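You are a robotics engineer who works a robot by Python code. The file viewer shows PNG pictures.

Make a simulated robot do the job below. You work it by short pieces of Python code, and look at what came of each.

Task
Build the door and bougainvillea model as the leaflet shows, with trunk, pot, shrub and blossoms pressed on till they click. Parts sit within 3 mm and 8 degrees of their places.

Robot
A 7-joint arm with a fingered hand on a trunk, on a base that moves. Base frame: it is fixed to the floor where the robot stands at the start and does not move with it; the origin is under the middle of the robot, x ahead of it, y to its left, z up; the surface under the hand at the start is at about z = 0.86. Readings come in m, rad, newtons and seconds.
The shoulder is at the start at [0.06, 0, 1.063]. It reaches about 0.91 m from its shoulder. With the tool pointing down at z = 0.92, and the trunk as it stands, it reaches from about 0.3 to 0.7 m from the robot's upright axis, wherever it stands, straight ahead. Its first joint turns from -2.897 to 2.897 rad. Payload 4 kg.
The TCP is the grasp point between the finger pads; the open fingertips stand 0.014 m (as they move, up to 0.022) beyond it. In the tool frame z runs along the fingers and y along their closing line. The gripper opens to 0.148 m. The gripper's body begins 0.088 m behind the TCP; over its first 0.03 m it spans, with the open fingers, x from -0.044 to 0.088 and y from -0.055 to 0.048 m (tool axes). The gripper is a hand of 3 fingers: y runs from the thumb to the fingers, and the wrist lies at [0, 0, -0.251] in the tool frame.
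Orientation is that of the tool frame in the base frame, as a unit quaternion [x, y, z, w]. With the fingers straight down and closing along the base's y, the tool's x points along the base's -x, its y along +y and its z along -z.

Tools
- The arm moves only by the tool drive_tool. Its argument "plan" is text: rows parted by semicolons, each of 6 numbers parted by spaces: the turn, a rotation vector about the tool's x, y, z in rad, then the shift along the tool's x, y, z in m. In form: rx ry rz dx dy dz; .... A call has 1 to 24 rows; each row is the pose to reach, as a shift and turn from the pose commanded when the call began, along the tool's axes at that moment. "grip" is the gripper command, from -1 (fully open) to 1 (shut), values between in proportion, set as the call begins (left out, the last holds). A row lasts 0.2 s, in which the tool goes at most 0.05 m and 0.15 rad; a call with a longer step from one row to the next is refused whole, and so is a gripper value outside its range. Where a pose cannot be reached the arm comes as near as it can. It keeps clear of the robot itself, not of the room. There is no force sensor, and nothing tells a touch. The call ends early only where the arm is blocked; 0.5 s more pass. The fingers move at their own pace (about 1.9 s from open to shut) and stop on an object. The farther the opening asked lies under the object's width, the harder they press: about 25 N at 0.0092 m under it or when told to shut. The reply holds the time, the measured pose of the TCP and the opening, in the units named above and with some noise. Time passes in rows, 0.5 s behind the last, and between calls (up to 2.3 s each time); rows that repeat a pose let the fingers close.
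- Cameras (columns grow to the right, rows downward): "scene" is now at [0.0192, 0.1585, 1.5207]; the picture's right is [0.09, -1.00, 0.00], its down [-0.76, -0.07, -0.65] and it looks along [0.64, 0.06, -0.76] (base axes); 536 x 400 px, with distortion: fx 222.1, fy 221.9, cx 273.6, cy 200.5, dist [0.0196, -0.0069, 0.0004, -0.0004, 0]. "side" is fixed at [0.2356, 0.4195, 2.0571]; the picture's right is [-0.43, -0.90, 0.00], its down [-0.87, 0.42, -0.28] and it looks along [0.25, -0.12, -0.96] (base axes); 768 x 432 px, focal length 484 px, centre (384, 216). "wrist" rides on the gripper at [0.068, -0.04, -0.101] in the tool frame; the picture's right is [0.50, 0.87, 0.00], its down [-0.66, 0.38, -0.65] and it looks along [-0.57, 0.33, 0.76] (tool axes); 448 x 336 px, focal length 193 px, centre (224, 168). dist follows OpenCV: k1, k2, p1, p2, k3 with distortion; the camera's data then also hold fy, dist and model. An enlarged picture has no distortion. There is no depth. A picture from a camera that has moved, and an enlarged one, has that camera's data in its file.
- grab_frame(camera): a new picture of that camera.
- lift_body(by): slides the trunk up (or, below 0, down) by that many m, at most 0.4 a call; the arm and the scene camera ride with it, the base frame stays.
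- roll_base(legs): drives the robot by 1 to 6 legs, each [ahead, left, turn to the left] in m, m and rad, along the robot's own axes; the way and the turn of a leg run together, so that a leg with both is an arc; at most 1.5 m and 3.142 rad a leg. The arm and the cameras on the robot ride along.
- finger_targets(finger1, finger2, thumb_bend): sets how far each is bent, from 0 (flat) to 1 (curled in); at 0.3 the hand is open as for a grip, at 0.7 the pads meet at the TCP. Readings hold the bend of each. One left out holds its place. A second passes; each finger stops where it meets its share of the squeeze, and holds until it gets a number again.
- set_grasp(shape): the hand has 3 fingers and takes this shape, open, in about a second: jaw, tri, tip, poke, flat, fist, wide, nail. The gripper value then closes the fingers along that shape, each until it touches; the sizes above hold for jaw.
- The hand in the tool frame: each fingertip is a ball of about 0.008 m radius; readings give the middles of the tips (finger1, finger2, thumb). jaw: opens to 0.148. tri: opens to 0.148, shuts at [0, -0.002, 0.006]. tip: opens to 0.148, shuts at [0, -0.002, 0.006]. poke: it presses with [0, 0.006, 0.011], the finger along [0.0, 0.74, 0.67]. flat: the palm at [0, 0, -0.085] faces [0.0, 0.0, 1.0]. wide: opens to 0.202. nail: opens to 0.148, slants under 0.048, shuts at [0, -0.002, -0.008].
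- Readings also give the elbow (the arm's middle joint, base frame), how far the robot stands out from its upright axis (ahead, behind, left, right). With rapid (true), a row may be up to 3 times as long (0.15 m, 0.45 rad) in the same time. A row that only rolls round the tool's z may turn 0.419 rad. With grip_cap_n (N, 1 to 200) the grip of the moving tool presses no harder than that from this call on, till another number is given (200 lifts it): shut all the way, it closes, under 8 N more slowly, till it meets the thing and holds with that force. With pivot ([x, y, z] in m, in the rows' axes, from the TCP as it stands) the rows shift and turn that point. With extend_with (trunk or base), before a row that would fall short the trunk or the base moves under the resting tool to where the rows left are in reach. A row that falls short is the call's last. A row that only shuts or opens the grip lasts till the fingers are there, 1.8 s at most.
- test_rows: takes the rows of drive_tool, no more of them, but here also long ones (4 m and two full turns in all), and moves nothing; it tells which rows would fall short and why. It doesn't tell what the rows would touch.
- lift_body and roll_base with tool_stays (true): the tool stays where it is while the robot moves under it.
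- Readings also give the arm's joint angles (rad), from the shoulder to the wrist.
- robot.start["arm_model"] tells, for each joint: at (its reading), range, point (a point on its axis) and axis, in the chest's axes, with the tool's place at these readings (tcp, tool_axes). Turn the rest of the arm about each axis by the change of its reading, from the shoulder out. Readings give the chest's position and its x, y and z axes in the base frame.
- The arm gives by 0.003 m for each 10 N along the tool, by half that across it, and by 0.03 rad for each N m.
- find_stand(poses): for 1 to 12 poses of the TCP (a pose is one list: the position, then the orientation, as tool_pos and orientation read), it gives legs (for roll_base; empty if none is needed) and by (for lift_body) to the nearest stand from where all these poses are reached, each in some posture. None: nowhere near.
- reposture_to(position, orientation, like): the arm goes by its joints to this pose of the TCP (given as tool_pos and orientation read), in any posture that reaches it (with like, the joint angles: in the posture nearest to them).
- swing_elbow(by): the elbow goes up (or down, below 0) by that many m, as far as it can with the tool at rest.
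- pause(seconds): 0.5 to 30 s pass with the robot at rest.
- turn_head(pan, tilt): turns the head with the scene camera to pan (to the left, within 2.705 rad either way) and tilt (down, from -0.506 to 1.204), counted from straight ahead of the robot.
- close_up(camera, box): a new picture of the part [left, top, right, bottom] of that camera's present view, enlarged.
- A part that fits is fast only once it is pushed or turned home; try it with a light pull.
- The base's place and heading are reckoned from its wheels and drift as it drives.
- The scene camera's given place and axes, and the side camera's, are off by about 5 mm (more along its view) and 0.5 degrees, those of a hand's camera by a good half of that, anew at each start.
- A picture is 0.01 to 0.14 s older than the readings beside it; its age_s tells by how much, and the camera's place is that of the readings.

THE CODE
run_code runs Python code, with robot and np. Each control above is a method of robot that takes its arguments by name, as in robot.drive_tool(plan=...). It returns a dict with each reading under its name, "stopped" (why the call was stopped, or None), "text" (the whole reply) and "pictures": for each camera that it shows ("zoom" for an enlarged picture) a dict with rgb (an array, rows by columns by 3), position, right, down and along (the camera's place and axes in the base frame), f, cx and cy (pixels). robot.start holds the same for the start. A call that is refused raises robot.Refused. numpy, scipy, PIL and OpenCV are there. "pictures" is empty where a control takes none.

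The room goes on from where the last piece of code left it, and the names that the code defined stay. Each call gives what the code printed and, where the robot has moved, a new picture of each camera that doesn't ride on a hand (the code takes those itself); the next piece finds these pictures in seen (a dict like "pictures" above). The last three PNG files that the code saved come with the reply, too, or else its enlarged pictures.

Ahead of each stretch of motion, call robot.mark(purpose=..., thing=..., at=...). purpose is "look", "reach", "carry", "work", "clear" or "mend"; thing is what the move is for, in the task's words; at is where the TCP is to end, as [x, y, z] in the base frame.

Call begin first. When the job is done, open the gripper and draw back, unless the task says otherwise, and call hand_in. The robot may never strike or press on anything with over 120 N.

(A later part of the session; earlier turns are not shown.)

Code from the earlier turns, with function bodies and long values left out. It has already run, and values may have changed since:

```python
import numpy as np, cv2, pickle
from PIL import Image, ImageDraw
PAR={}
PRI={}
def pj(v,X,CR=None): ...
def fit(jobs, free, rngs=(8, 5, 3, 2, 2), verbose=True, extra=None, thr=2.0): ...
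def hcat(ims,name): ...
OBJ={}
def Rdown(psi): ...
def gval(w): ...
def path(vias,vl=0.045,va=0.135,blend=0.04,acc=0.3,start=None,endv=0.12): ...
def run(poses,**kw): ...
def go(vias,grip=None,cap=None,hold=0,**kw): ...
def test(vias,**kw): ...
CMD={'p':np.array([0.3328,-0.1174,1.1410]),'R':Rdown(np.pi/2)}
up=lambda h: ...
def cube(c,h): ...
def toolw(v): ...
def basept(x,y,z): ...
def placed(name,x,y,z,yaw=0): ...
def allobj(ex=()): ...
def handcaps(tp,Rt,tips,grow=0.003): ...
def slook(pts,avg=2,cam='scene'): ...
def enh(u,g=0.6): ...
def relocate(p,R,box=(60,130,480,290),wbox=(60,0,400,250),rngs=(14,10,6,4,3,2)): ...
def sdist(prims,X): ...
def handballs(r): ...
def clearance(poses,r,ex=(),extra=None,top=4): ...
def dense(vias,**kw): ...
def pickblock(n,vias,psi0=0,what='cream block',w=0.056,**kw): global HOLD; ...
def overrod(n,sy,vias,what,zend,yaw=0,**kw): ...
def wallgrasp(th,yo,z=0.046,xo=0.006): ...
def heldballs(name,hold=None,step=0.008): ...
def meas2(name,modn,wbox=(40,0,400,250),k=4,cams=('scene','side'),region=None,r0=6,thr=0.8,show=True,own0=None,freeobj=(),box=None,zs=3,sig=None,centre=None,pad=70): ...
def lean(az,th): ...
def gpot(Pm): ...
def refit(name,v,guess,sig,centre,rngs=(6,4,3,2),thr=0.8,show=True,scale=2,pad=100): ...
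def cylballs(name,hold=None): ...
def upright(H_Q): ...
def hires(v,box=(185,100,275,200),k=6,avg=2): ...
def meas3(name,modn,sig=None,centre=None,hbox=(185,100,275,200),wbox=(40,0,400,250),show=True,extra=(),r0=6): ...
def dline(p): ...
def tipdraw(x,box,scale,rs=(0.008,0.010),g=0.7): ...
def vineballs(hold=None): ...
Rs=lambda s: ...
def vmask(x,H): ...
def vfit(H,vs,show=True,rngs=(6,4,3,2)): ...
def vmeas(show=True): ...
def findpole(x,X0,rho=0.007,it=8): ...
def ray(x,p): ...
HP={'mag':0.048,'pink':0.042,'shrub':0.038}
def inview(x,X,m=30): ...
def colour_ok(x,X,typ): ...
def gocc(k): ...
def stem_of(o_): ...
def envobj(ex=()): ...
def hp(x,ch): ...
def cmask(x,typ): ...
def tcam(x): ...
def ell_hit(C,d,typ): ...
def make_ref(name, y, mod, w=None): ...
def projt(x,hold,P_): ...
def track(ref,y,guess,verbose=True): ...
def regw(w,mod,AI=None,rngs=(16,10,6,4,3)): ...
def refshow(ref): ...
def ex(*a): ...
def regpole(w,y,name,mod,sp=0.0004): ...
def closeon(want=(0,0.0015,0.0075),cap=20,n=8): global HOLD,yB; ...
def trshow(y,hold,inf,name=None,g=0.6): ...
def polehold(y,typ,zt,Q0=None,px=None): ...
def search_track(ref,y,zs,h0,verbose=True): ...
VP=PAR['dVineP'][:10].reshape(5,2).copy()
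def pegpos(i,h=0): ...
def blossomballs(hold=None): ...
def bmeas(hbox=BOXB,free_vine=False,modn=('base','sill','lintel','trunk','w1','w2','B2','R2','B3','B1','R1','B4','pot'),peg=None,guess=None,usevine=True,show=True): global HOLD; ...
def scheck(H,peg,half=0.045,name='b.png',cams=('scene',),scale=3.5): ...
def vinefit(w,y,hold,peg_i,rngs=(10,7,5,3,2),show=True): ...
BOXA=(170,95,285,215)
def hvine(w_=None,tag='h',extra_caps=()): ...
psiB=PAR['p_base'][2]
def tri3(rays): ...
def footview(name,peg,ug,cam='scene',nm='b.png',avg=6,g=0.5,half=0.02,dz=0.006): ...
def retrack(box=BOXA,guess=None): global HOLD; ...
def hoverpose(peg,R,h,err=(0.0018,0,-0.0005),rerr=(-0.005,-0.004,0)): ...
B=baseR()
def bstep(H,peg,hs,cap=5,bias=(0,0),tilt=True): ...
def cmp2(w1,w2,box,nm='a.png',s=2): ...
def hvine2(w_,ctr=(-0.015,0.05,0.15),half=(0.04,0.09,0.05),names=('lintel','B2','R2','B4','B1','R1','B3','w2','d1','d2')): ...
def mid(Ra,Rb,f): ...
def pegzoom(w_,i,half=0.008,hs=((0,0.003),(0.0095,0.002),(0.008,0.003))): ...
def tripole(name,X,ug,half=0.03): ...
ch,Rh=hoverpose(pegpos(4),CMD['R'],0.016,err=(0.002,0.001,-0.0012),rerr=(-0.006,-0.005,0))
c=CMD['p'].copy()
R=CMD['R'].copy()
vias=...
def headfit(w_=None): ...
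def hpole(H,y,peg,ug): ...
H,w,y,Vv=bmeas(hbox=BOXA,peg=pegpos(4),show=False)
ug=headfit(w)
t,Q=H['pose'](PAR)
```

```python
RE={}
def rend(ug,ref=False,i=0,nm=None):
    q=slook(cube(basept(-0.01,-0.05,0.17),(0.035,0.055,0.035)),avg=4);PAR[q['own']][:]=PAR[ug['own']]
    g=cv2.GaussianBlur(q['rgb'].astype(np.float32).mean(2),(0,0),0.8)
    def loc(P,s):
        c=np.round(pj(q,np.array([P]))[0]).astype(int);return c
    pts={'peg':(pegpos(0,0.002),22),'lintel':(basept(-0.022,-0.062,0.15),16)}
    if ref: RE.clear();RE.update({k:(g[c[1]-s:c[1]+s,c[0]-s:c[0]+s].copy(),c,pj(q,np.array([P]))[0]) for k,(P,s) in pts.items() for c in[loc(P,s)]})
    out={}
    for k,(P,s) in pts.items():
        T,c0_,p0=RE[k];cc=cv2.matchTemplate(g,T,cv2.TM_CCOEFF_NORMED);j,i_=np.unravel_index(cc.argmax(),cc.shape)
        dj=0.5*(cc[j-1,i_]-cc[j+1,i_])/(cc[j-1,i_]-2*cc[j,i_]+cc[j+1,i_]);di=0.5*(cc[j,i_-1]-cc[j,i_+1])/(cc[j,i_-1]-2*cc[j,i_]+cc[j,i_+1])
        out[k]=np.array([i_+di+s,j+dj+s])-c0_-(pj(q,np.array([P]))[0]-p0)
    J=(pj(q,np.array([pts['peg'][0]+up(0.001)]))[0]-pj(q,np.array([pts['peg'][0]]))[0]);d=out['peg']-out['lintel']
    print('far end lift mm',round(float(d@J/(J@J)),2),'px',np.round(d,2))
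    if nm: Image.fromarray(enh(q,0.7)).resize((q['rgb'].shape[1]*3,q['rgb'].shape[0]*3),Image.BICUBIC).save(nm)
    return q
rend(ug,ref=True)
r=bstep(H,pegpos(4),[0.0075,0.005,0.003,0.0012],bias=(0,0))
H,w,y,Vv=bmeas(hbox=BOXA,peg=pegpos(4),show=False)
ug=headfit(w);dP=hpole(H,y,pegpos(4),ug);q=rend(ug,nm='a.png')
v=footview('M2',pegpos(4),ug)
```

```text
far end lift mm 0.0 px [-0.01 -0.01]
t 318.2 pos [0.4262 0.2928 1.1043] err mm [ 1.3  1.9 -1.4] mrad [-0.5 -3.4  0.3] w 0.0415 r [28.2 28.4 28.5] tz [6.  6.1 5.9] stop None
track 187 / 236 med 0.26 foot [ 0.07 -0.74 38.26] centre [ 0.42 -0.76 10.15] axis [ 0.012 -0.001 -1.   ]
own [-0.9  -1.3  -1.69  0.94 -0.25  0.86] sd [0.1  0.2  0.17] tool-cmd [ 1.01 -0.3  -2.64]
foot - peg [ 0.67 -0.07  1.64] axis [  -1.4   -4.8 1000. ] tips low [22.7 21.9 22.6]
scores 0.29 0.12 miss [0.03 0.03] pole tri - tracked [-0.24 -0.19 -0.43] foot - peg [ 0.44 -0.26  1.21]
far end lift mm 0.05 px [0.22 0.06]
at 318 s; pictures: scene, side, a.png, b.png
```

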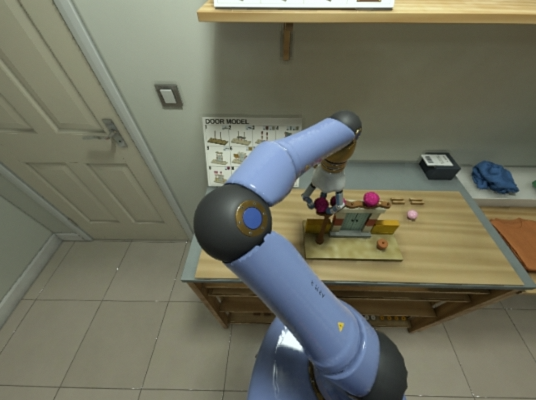

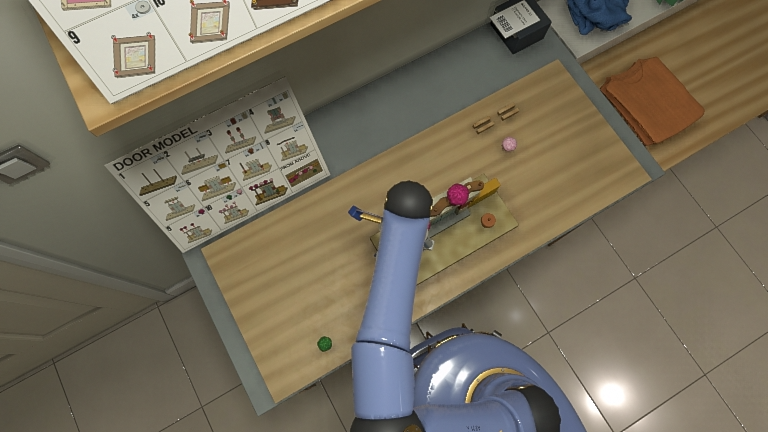

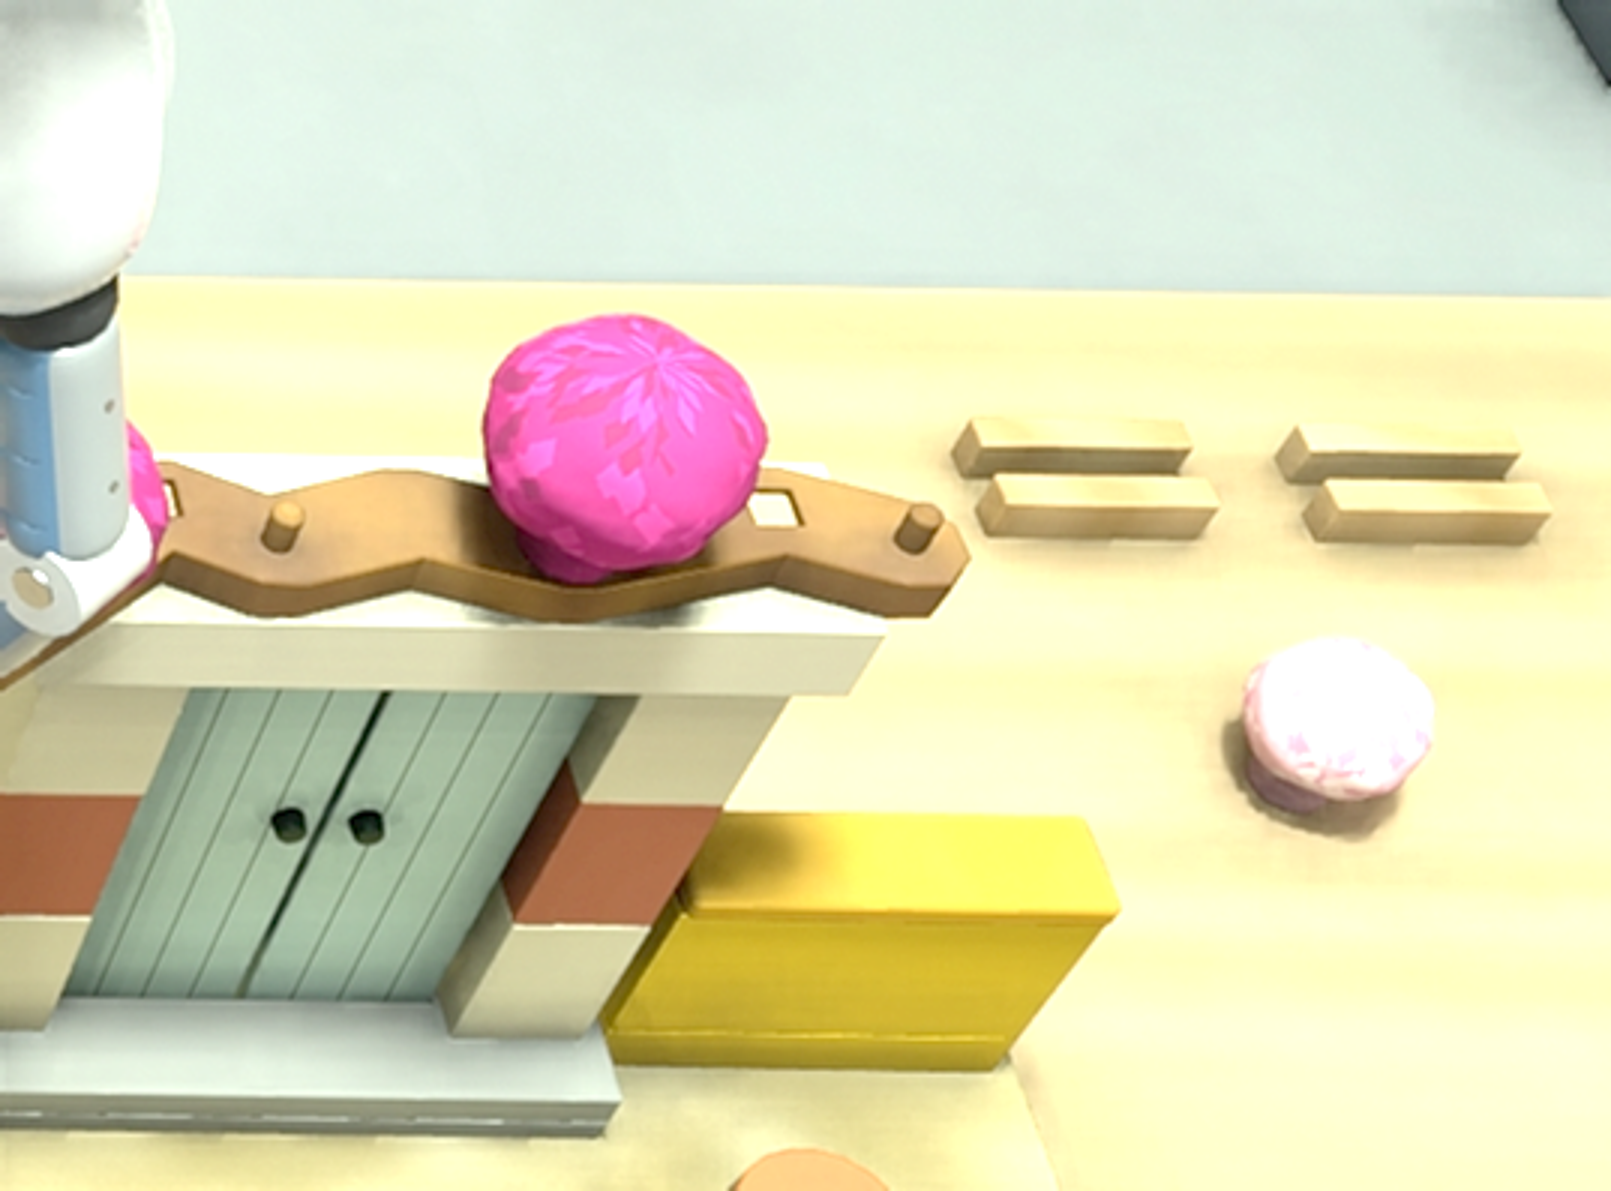

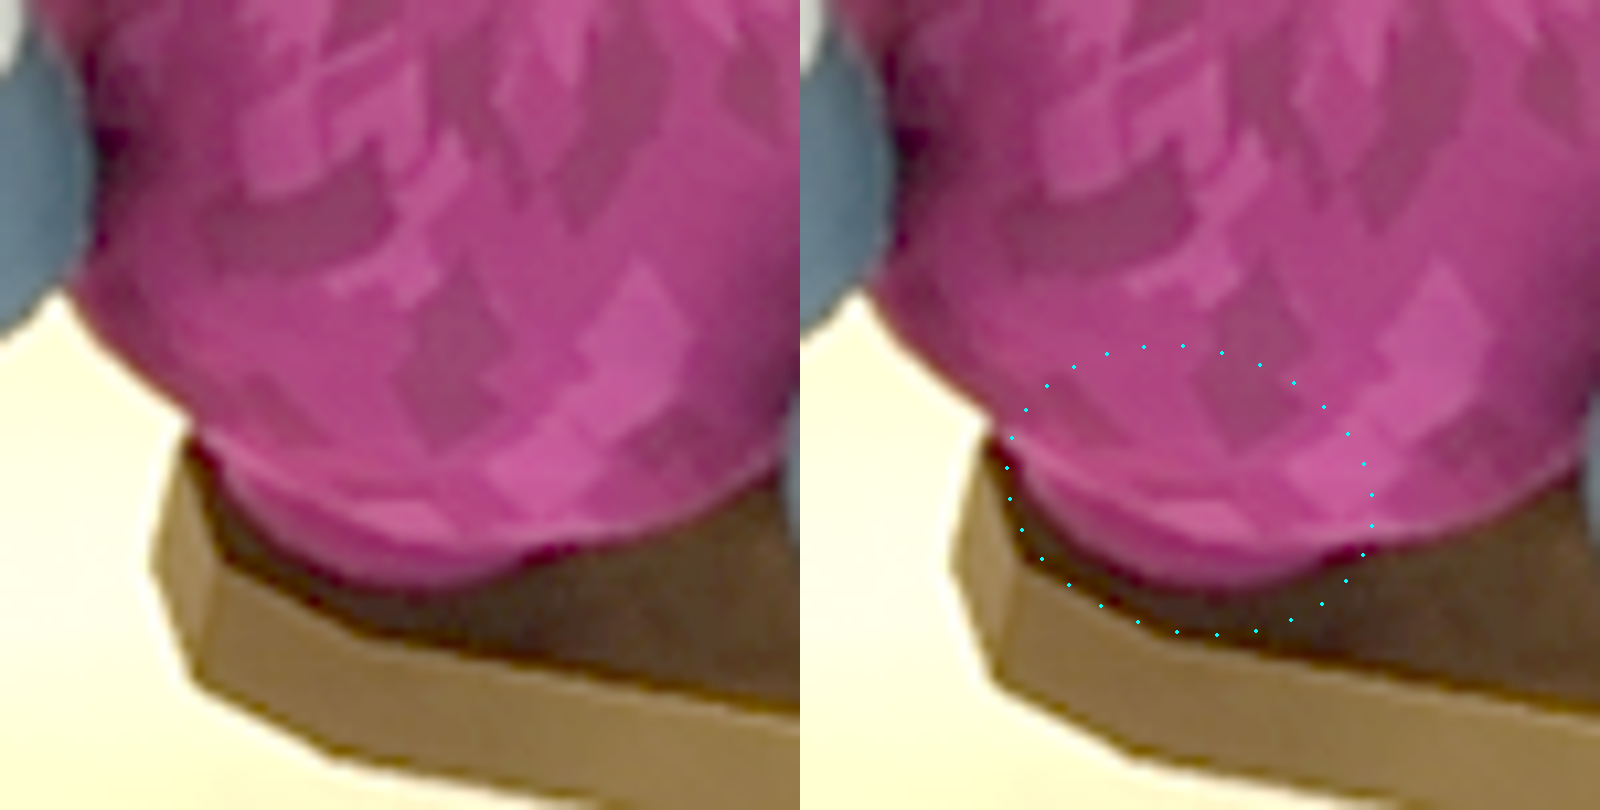

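```python
cs=CMD['p']+B@np.array([-0.0004,0,-0.002]);R0=CMD['R'].copy()
robot.mark(purpose="work",thing="magenta blossom (press till it clicks)",at=[float(v) for v in cs])
def pstep(zs,dy=0,cap=6,i=4,name='M2',dx=0):
    global H,w,y,ug,r
    r=run([(cs+B@np.array([dx,dy,z]),R0) for z in zs],grip=1,grip_cap_n=cap)
    H,w,y,Vv=bmeas(hbox=BOXA,peg=pegpos(i),show=False)
    ug=headfit(w);dP=hpole(H,y,pegpos(i),ug);q=rend(ug)
    v=footview(name,pegpos(i),ug)
pstep([0.0008,-0.0004])
```

```text
t 318.9 pos [0.4267 0.2917 1.1021] err mm [ 2.2  0.8 -1.2] mrad [-2.5 -3.7  0.3] w 0.0425 r [28.2 27.  28.4] tz [6.  6.1 5.2] stop None
track 190 / 236 med 0.34 foot [-0.1  -0.89 38.  ] centre [ 0.61 -0.45  9.89] axis [ 0.025  0.016 -1.   ]
own [-0.58 -0.87 -0.51  1.42  0.23  0.32] sd [0.1  0.2  0.17] tool-cmd [ 0.84 -0.1  -2.08]
foot - peg [-0.07  0.26  0.06] axis [ 14.6 -18.1 999.7] tips low [20.8 20.  21.5]
scores 0.25 0.12 miss [0.19 0.19] pole tri - tracked [0.05 0.38 0.25] foot - peg [-0.01  0.64  0.31]
far end lift mm 0.12 px [-0.01 -0.2 ]
at 319 s; pictures: scene, side, b.png
```

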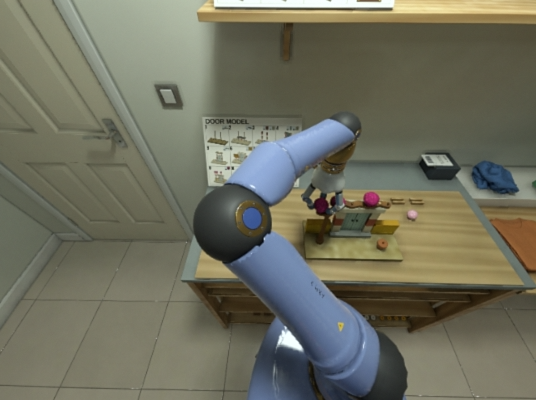

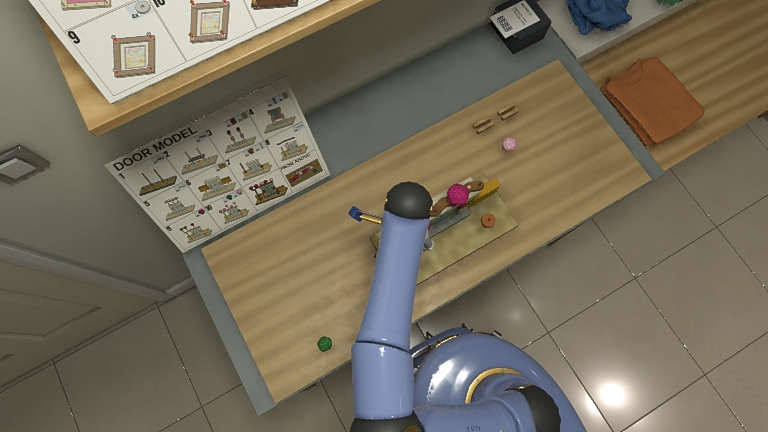

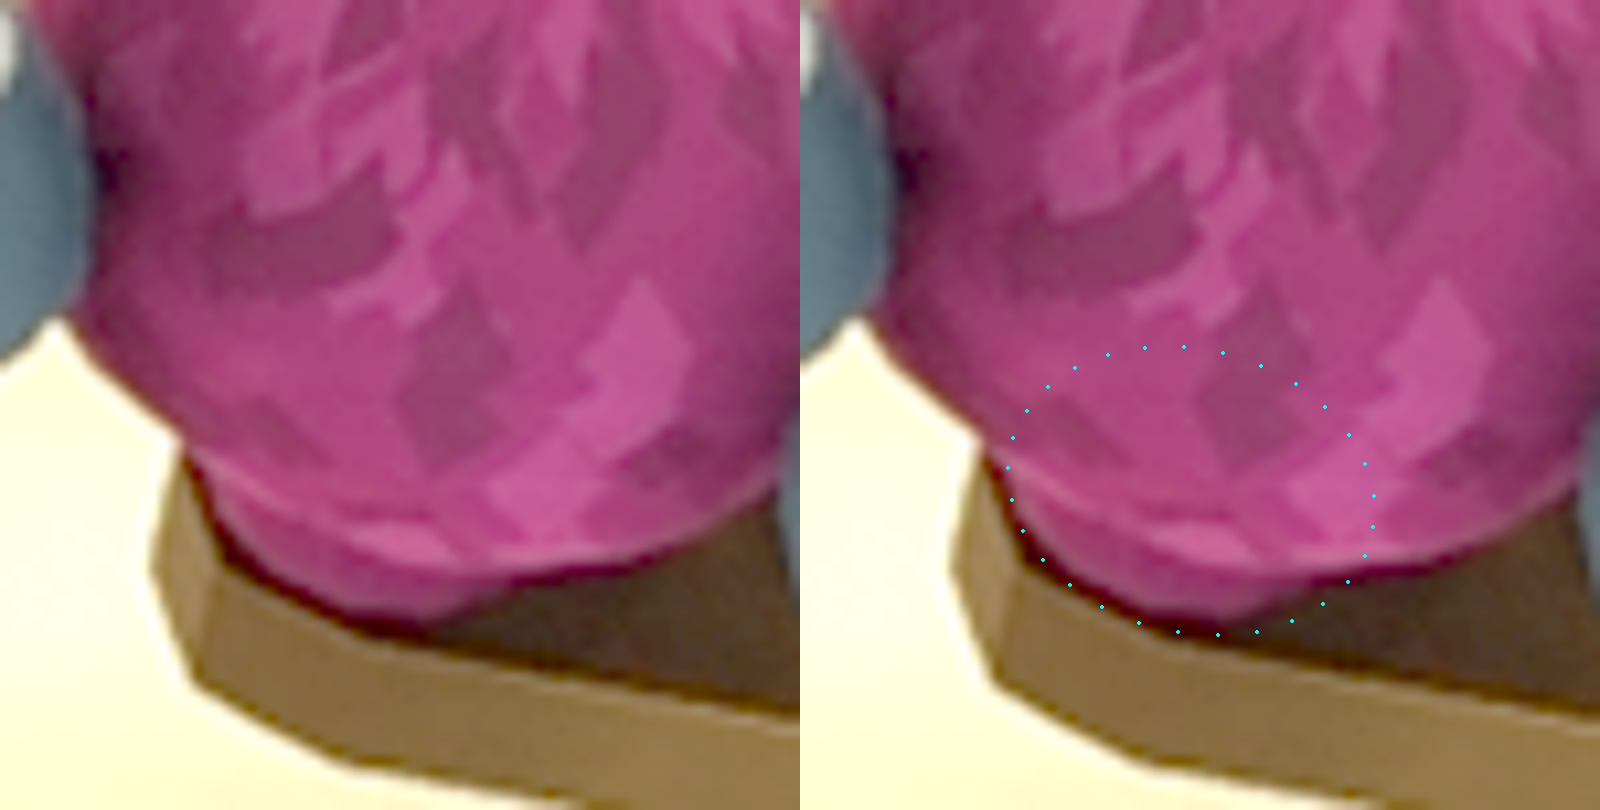

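```python
pstep([-0.001,-0.0016],dy=-0.0003,cap=7)
```

```text
t 319.6 pos [0.426  0.2921 1.1009] err mm [ 1.5  1.5 -1.2] mrad [-2.5 -3.7  0.3] w 0.0431 r [28.2 28.4 28.4] tz [6.  6.1 5.2] stop None
track 180 / 236 med 0.29 foot [-0.04 -1.01 37.63] centre [ 0.54 -0.94  9.52] axis [ 0.021  0.002 -1.   ]
own [-1.15 -2.41 -0.89  0.26 -0.54  0.38] sd [0.09 0.2  0.17] tool-cmd [ 0.92 -0.08 -2.08]
foot - peg [ 0.05  0.09 -0.78] axis [   6.7   -5.8 1000. ] tips low [19.7 18.8 20.3]
scores 0.27 0.12 miss [0.33 0.33] pole tri - tracked [0.13 0.53 0.29] foot - peg [ 0.18  0.62 -0.48]
far end lift mm 0.06 px [ 0.03 -0.08]
at 320 s; pictures: scene, side, b.png
```

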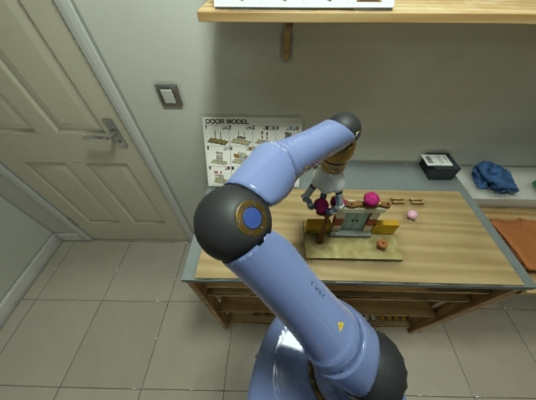

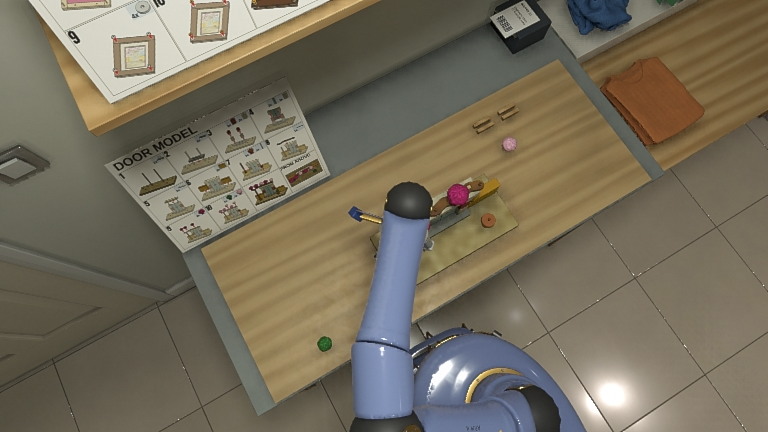

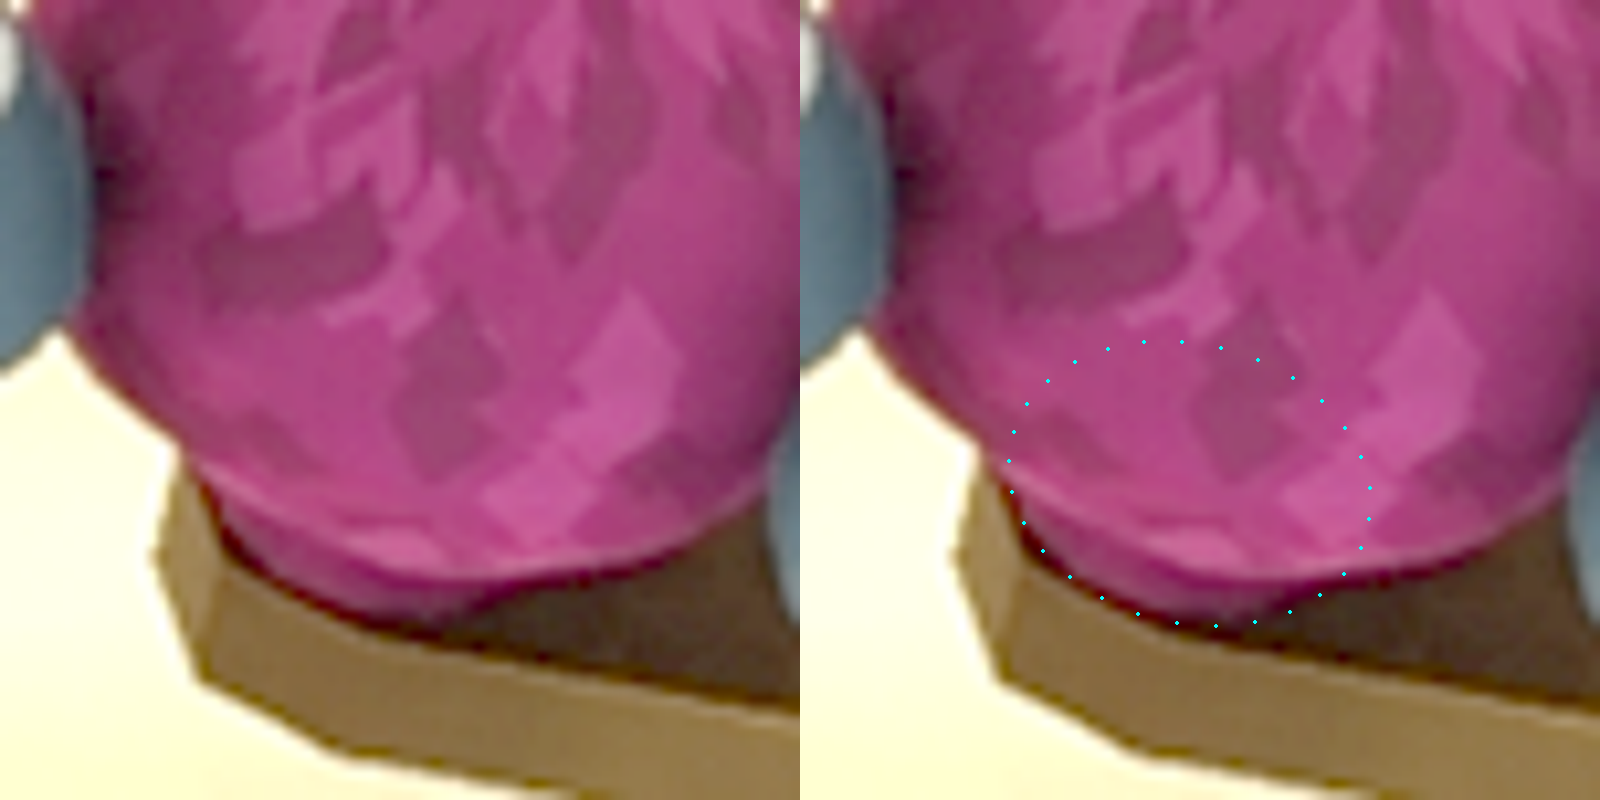

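```python
pstep([-0.0022,-0.0028],dy=-0.0005,cap=7)
```

```text
t 320.2 pos [0.4256 0.2912 1.101 ] err mm [1.1 0.8 0.1] mrad [-2.5 -3.7  0.3] w 0.0436 r [28.4 27.6 29.2] tz [4.6 5.7 5.3] stop None
track 185 / 236 med 0.32 foot [-0.04 -1.28 37.11] centre [ 0.65 -1.3   9.01] axis [ 0.024 -0.    -1.   ]
own [-0.53 -0.22 -0.33  1.51 -0.87  2.52] sd [0.09 0.2  0.17] tool-cmd [ 0.87 -0.13 -1.58]
foot - peg [-0.05  0.11 -0.95] axis [   9.1   -2.1 1000. ] tips low [20.4 18.5 19.5]
scores 0.27 0.12 miss [0.21 0.21] pole tri - tracked [0.17 0.46 0.3 ] foot - peg [ 0.12  0.57 -0.65]
far end lift mm 0.75 px [ 0.52 -0.9 ]
at 320 s; pictures: scene, side, b.png
```

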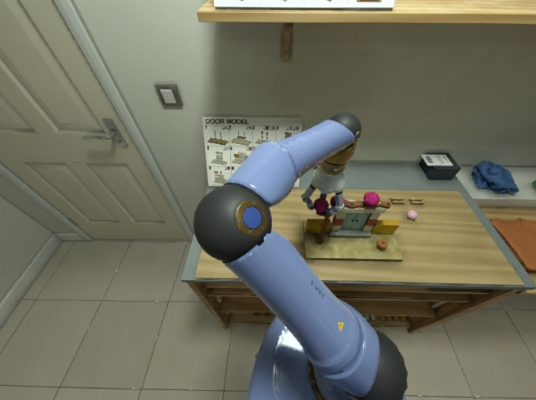

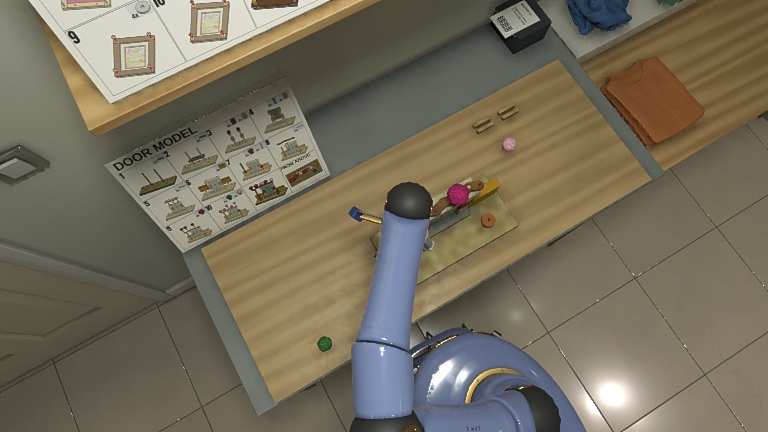

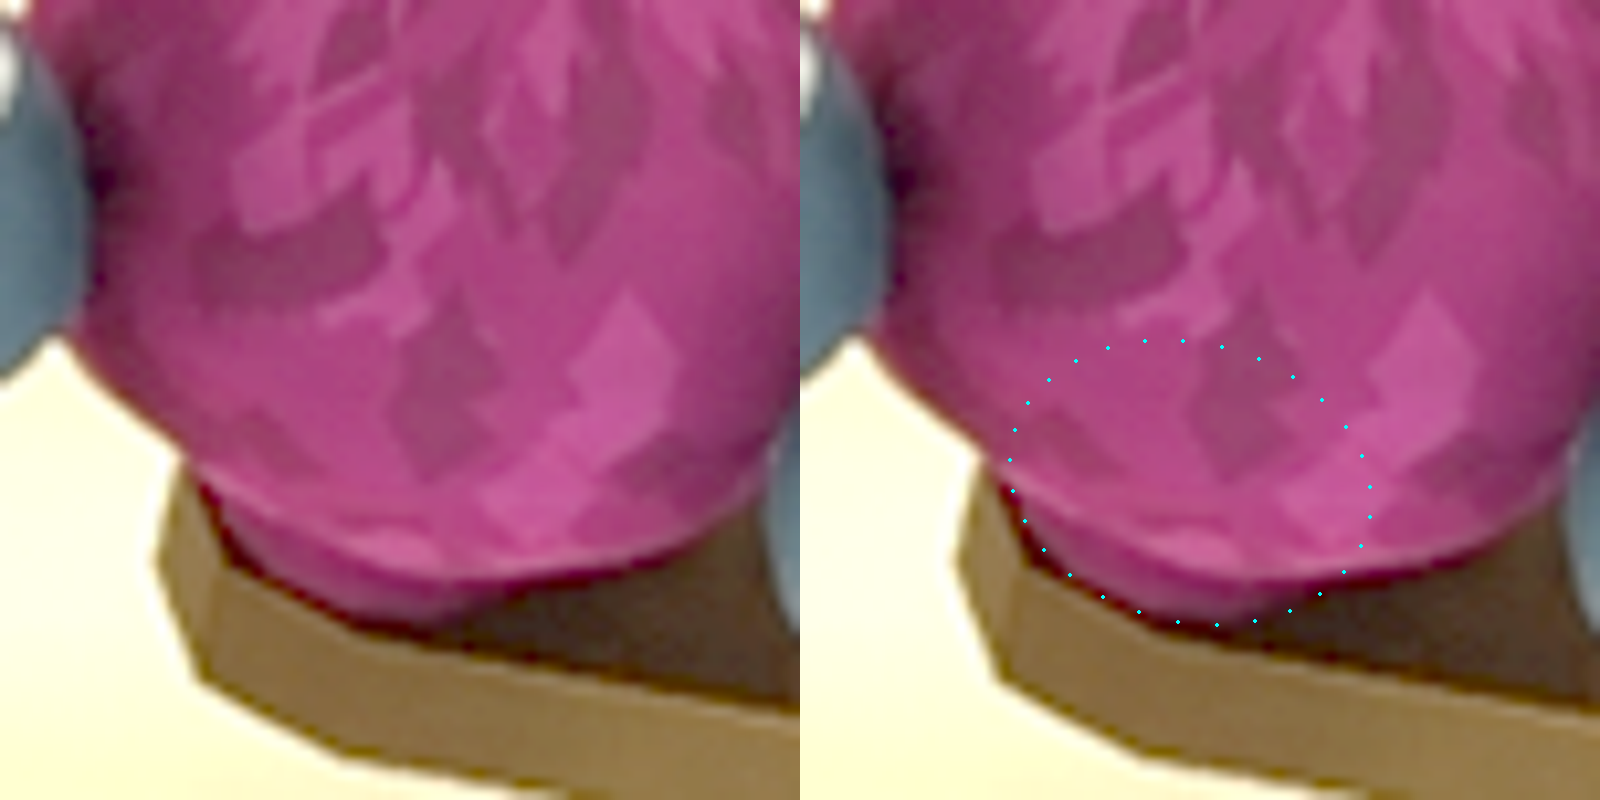

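```python
robot.mark(purpose="work",thing="magenta blossom (light pull)",at=[float(v) for v in cs+up(0.003)])
pstep([-0.0008,0.0012,0.003],dy=0,cap=6)
u_=hvine2(w,ctr=(-0.03,0.1,0.16),half=(0.04,0.07,0.05),names=('lintel','B2','R2','B3','w1','trunk'));Image.open('b.png').save('a.png')
v=footview('M2',pegpos(4),ug)
```

```text
t 320.9 pos [0.4252 0.2926 1.1043] err mm [ 0.7  1.7 -2.4] mrad [-2.5 -3.7  0.3] w 0.0412 r [28.4 28.3 28.2] tz [6.4 5.6 6.2] stop None
track 191 / 236 med 0.31 foot [-0.14 -0.9  38.57] centre [ 0.43 -0.59 10.46] axis [ 0.02   0.011 -1.   ]
own [-0.01 -1.98 -0.78 -0.33 -1.53  0.67] sd [0.1  0.21 0.17] tool-cmd [ 1.17 -0.24 -3.38]
foot - peg [0.24 0.1  1.59] axis [  8.2 -14.5 999.9] tips low [22.6 22.6 22.6]
scores 0.29 0.12 miss [0.14 0.14] pole tri - tracked [0.08 0.27 0.04] foot - peg [0.32 0.37 1.63]
far end lift mm -0.32 px [0.2  0.65]
at 321 s; pictures: scene, side, a.png, b.png
```

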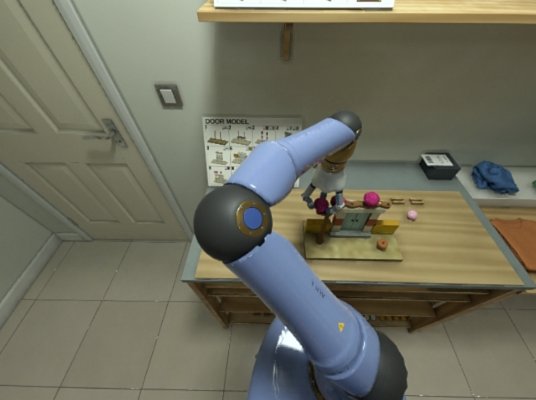

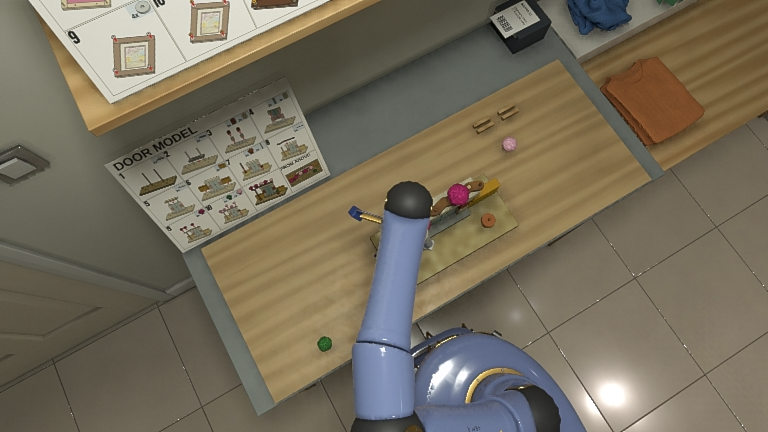

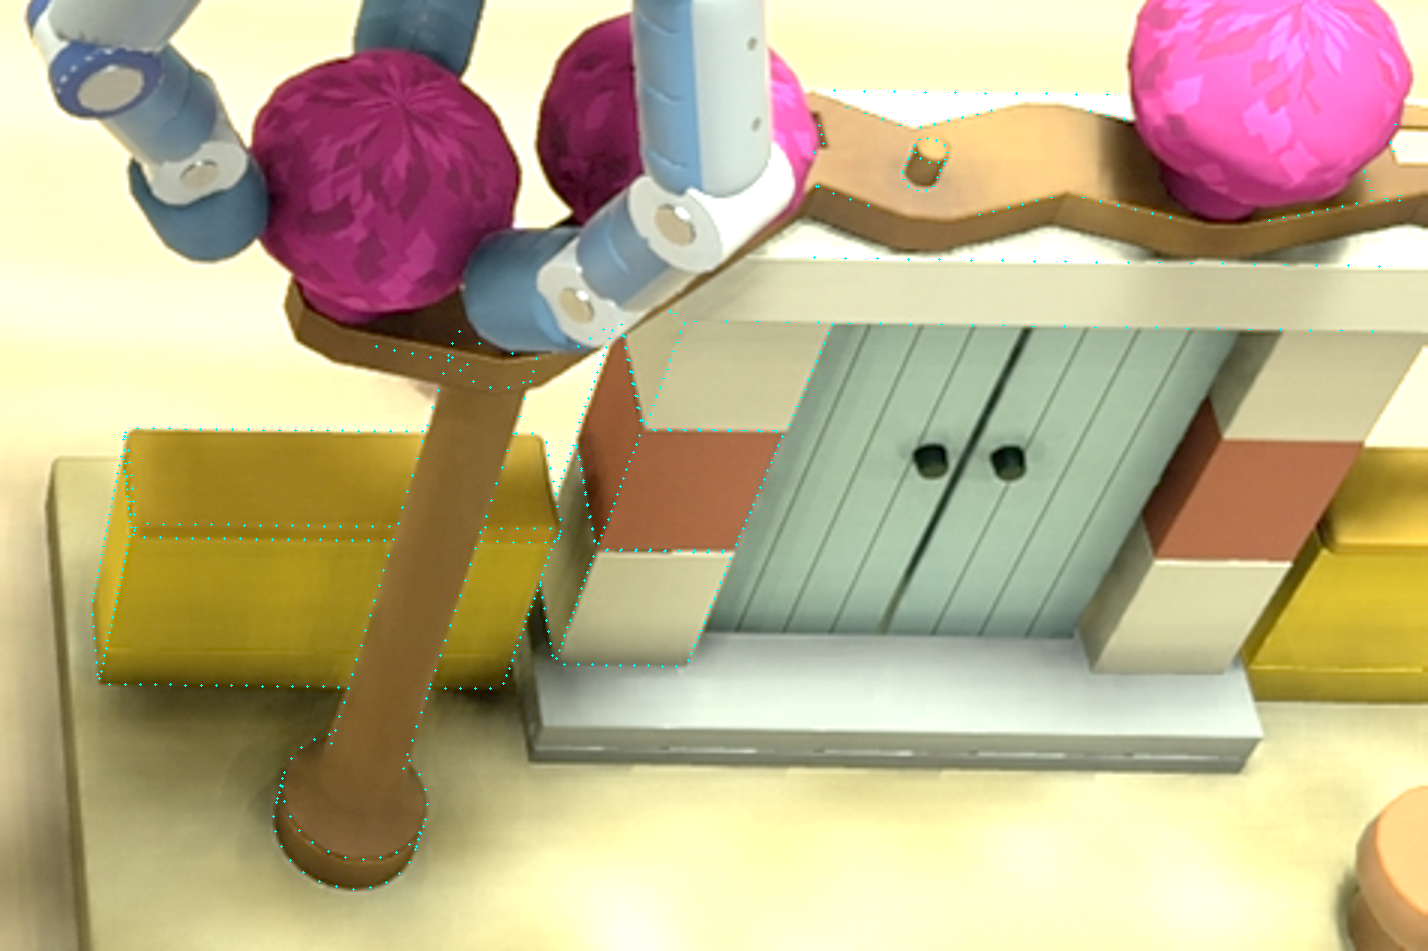

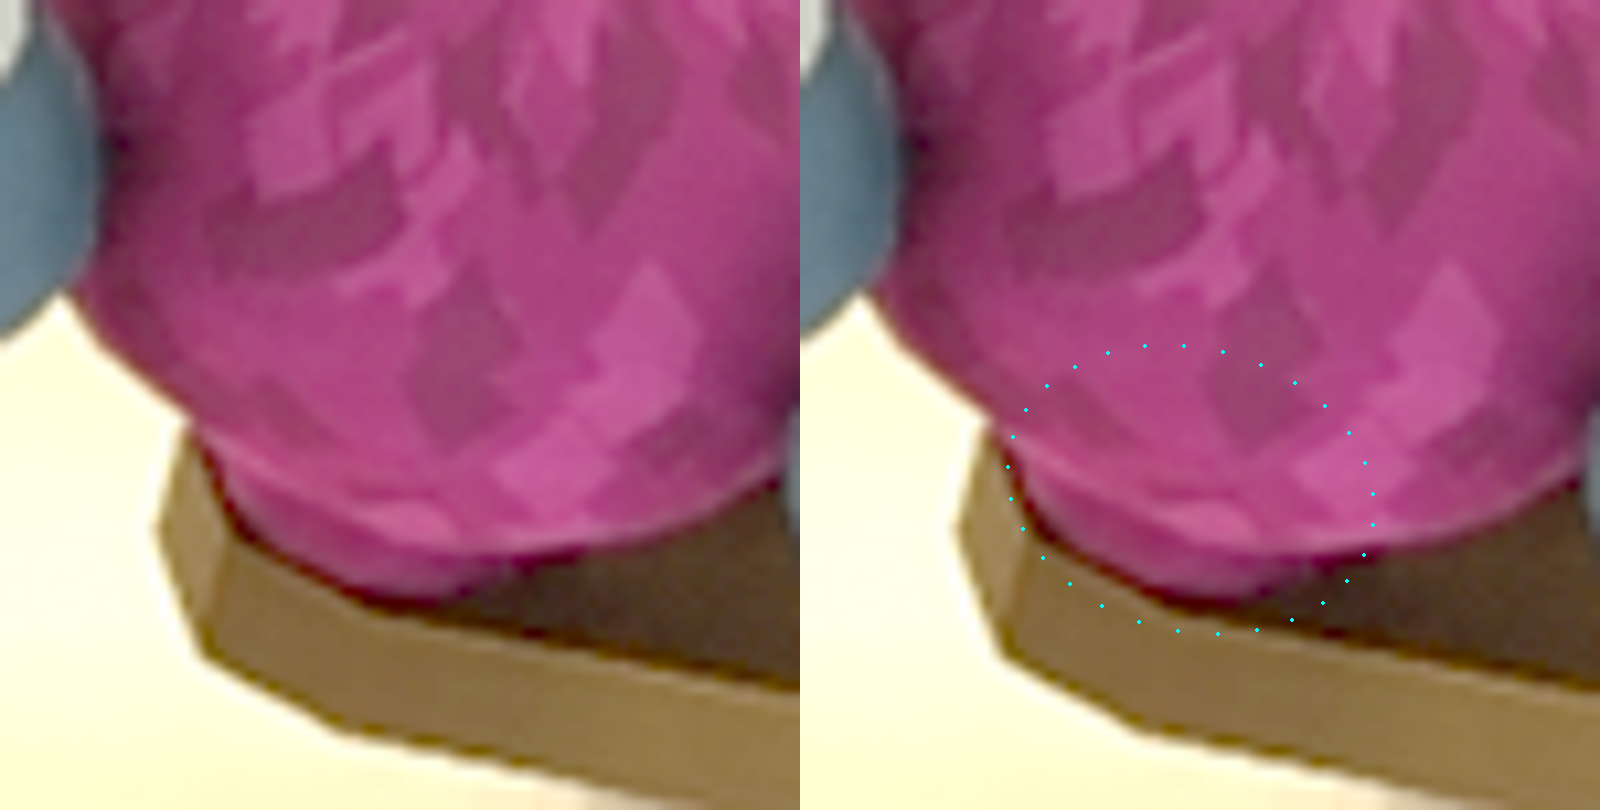

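```python
placed('M2',VP[4][0]-0.0003,VP[4][1]-0.0007,0.175)
POT=lambda h=0: basept(-0.065,-0.1001,0.032+h)
print(OBJ['pot']['pose'](PAR)[0],POT())
import io,contextlib
res=[]
for ps in(-30,-20,-10,0,10,20,30):
  for az,th in((np.pi+0.4,4),(np.pi+0.4,6),(np.pi+0.1,4),(np.pi+0.7,5),(0,0)):
    Rr=lean(az,np.radians(th))@Rdown(psiB+np.radians(ps))
    ctr=POT(0.0232);tc=ctr-Rr@np.array([0,0,0.0095])
    with contextlib.redirect_stdout(io.StringIO()):
        o1=clearance([(tc+up(h),Rr) for h in np.arange(0,0.0201,0.005)],0.0235,ex=('G','pot','vinesolid'))
        o2=clearance([(tc+up(h),Rr) for h in np.arange(0,0.0301,0.005)],0.033,ex=('G','pot','vinesolid'))
    res.append((ps,round(az,2),th,o1[0][:2],o2[0][:2]))
for x in res: print(x[0],x[1],x[2],float(x[3][0]),x[3][1],float(x[4][0]),x[4][1])
```

```text
[0.4166 0.049  0.8883] [0.4168 0.049  0.92  ]
-30 3.54 4 -2.8 lintel -9.2 lintel
-30 3.54 6 -0.8 lintel -8.9 lintel
-30 3.24 4 -2.7 lintel -9.0 lintel
-30 3.84 5 -1.9 lintel -9.3 lintel
-30 0 0 -6.9 lintel -11.7 lintel
-20 3.54 4 1.4 lintel -4.8 lintel
-20 3.54 6 3.4 lintel -3.6 lintel
-20 3.24 4 1.8 lintel -4.3 lintel
-20 3.84 5 1.6 lintel -5.0 lintel
-20 0 0 -2.5 lintel -7.8 lintel
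-10 3.54 4 7.2 lintel 1.7 lintel
-10 3.54 6 9.3 lintel 3.2 lintel
-10 3.24 4 7.6 lintel 2.1 lintel
-10 3.84 5 7.4 lintel 1.7 lintel
-10 0 0 3.2 lintel -1.2 lintel
0 3.54 4 12.9 lintel 9.5 lintel
0 3.54 6 16.1 lintel 11.1 lintel
0 3.24 4 12.4 lintel 9.8 lintel
0 3.84 5 14.2 lintel 9.5 lintel
0 0 0 5.4 lintel 5.4 lintel
10 3.54 4 14.5 lintel 14.5 lintel
10 3.54 6 18.3 lintel 18.3 lintel
10 3.24 4 14.4 lintel 14.4 lintel
10 3.84 5 15.8 lintel 15.8 lintel
10 0 0 7.0 lintel 7.0 lintel
20 3.54 4 13.5 lintel 13.5 lintel
20 3.54 6 17.2 lintel 15.8 w2
20 3.24 4 12.5 lintel 12.5 lintel
20 3.84 5 15.9 lintel 15.0 w2
20 0 0 6.5 lintel 6.5 lintel
30 3.54 4 12.9 lintel 11.5 w2
30 3.54 6 16.7 lintel 12.3 w2
30 3.24 4 12.4 lintel 11.8 w2
30 3.84 5 14.8 lintel 11.5 w2
30 0 0 5.4 lintel 5.4 lintel
at 321 s; pictures: none, as the robot has not moved
```

```python
r=run([(cs+up(0.0015),R0),(cs+up(0.0002),R0)],grip=1,grip_cap_n=5)
c0=cs+up(0.0002)
robot.mark(purpose="clear",thing="magenta blossom",at=[float(v) for v in c0+up(0.038)])
r=run([(c0,R0)]+path([(c0+up(0.038),R0)]),grip=gval(0.066),grip_cap_n=30)
RP=lean(np.pi+0.4,np.radians(4))@Rdown(psiB+np.radians(10))
tG=OBJ['G']['pose'](PAR)[0]
gp=tG+up(0.0232)-RP@np.array([0,0,0.011])+np.array([-0.002,0.0,0.0017])
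vias=[(np.array([0.395,0.38,1.135]),mid(R0,RP,0.35)),(gp+np.array([0.012,-0.025,0.14]),mid(R0,RP,0.85)),(gp+up(0.055),RP),(gp,RP)]
clearance(dense(vias),0.041,ex=('vinesolid',));test(vias);print(len(path(vias)))
ug=headfit();q=rend(ug);v=footview('M2',pegpos(4),ug)
```

```text
t 321.8 pos [0.4253 0.2945 1.1031] err mm [ 0.8  3.6 -0.8] mrad [-2.5 -3.7  0.3] w 0.0412 r [27.9 28.3 28.2] tz [6.3 5.6 6.2] stop None
t 324.1 pos [0.4249 0.2929 1.1389] err mm [ 0.4  2.  -3. ] mrad [-2.2 -5.7  0.3] w 0.0647 r [40.3 41.2 40.8] tz [6.  6.1 6.1] stop None
clearance mm: [(10.3, 'G', 50), (20.7, 'M2', 4), (33.7, 'M1', 0), (58.7, 'vine', 4)]
every row is in reach
fingertips at the last pose, as now bent (base frame): [[0.341, 0.566, 0.894], [0.358, 0.497, 0.894], [0.29, 0.518, 0.89]]
16
far end lift mm -0.16 px [0.28 0.44]
at 324 s; pictures: scene, side, b.png
```

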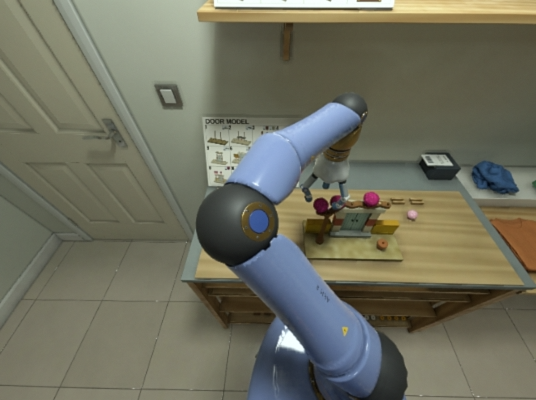

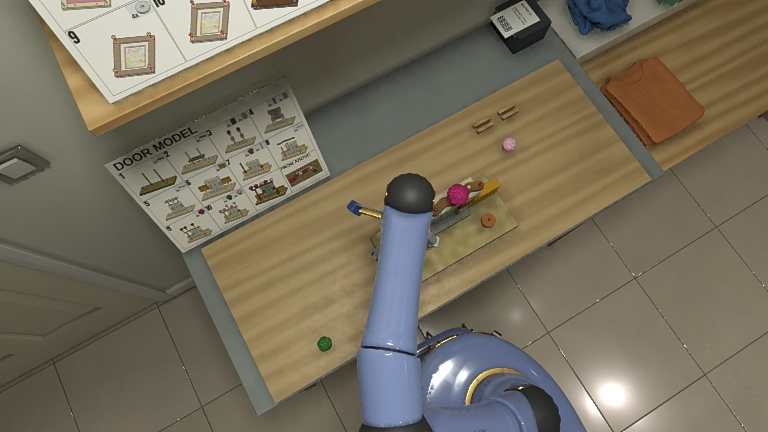

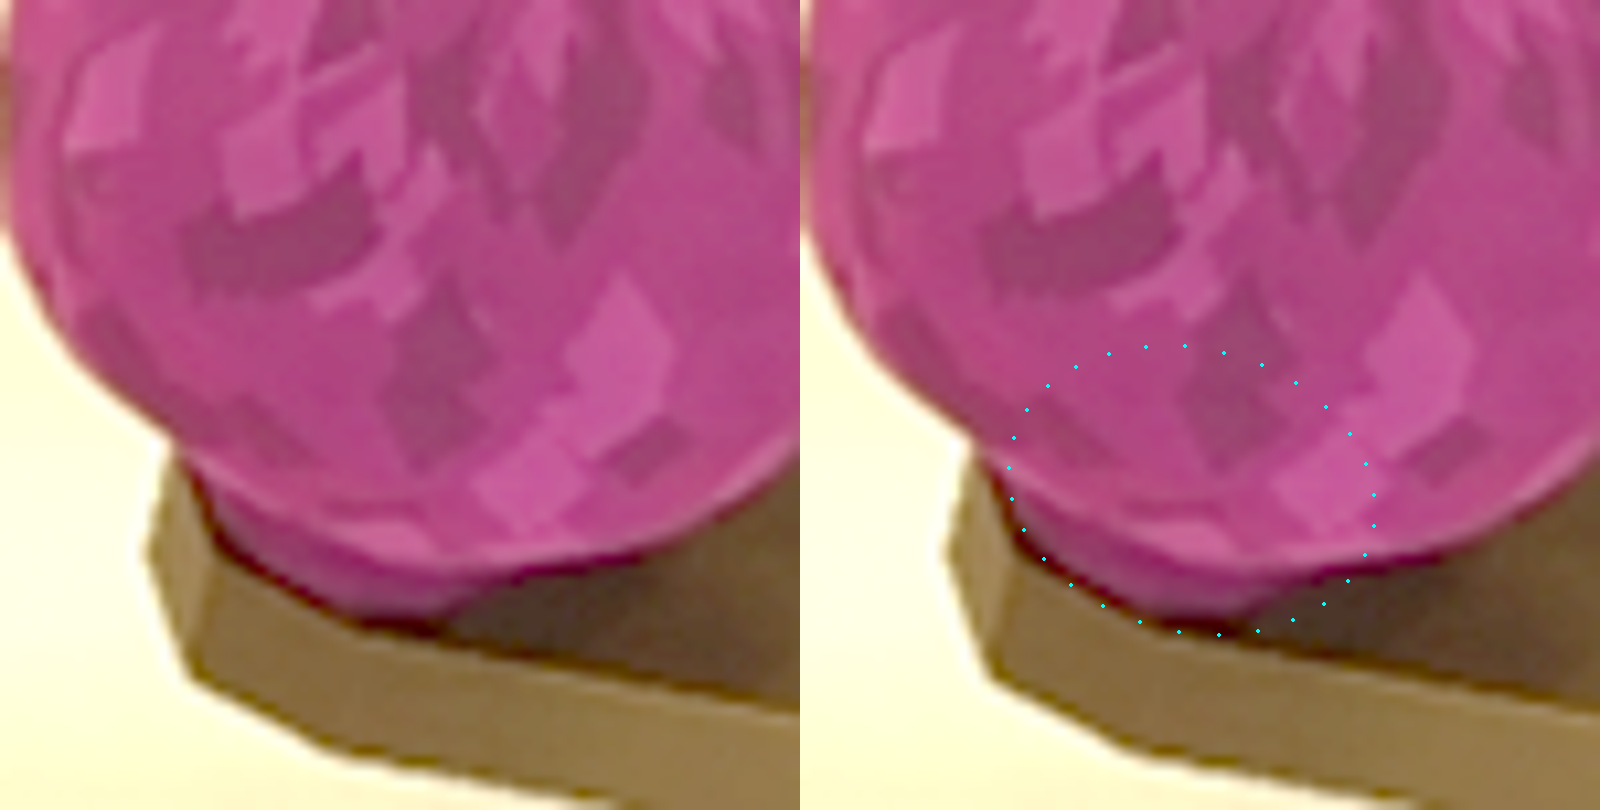

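```python
P,ims=tripole('G',tG+up(HP['shrub']),ug,half=0.022)
ims=[im.resize((700,int(im.height*700/im.width))) for im in ims];hcat(ims,'a.png');print(P,P[2]-PAR['table'][0])
```

```text
G scene off [1.57 1.56 1.04] score 0.37
G side off [ 0.02 -0.04 -0.  ] score 0.2
G tri - expected [-0.57  0.02  5.86]
[0.324  0.5301 0.9101] 0.043857965472963945
at 324 s; pictures: a.png
```

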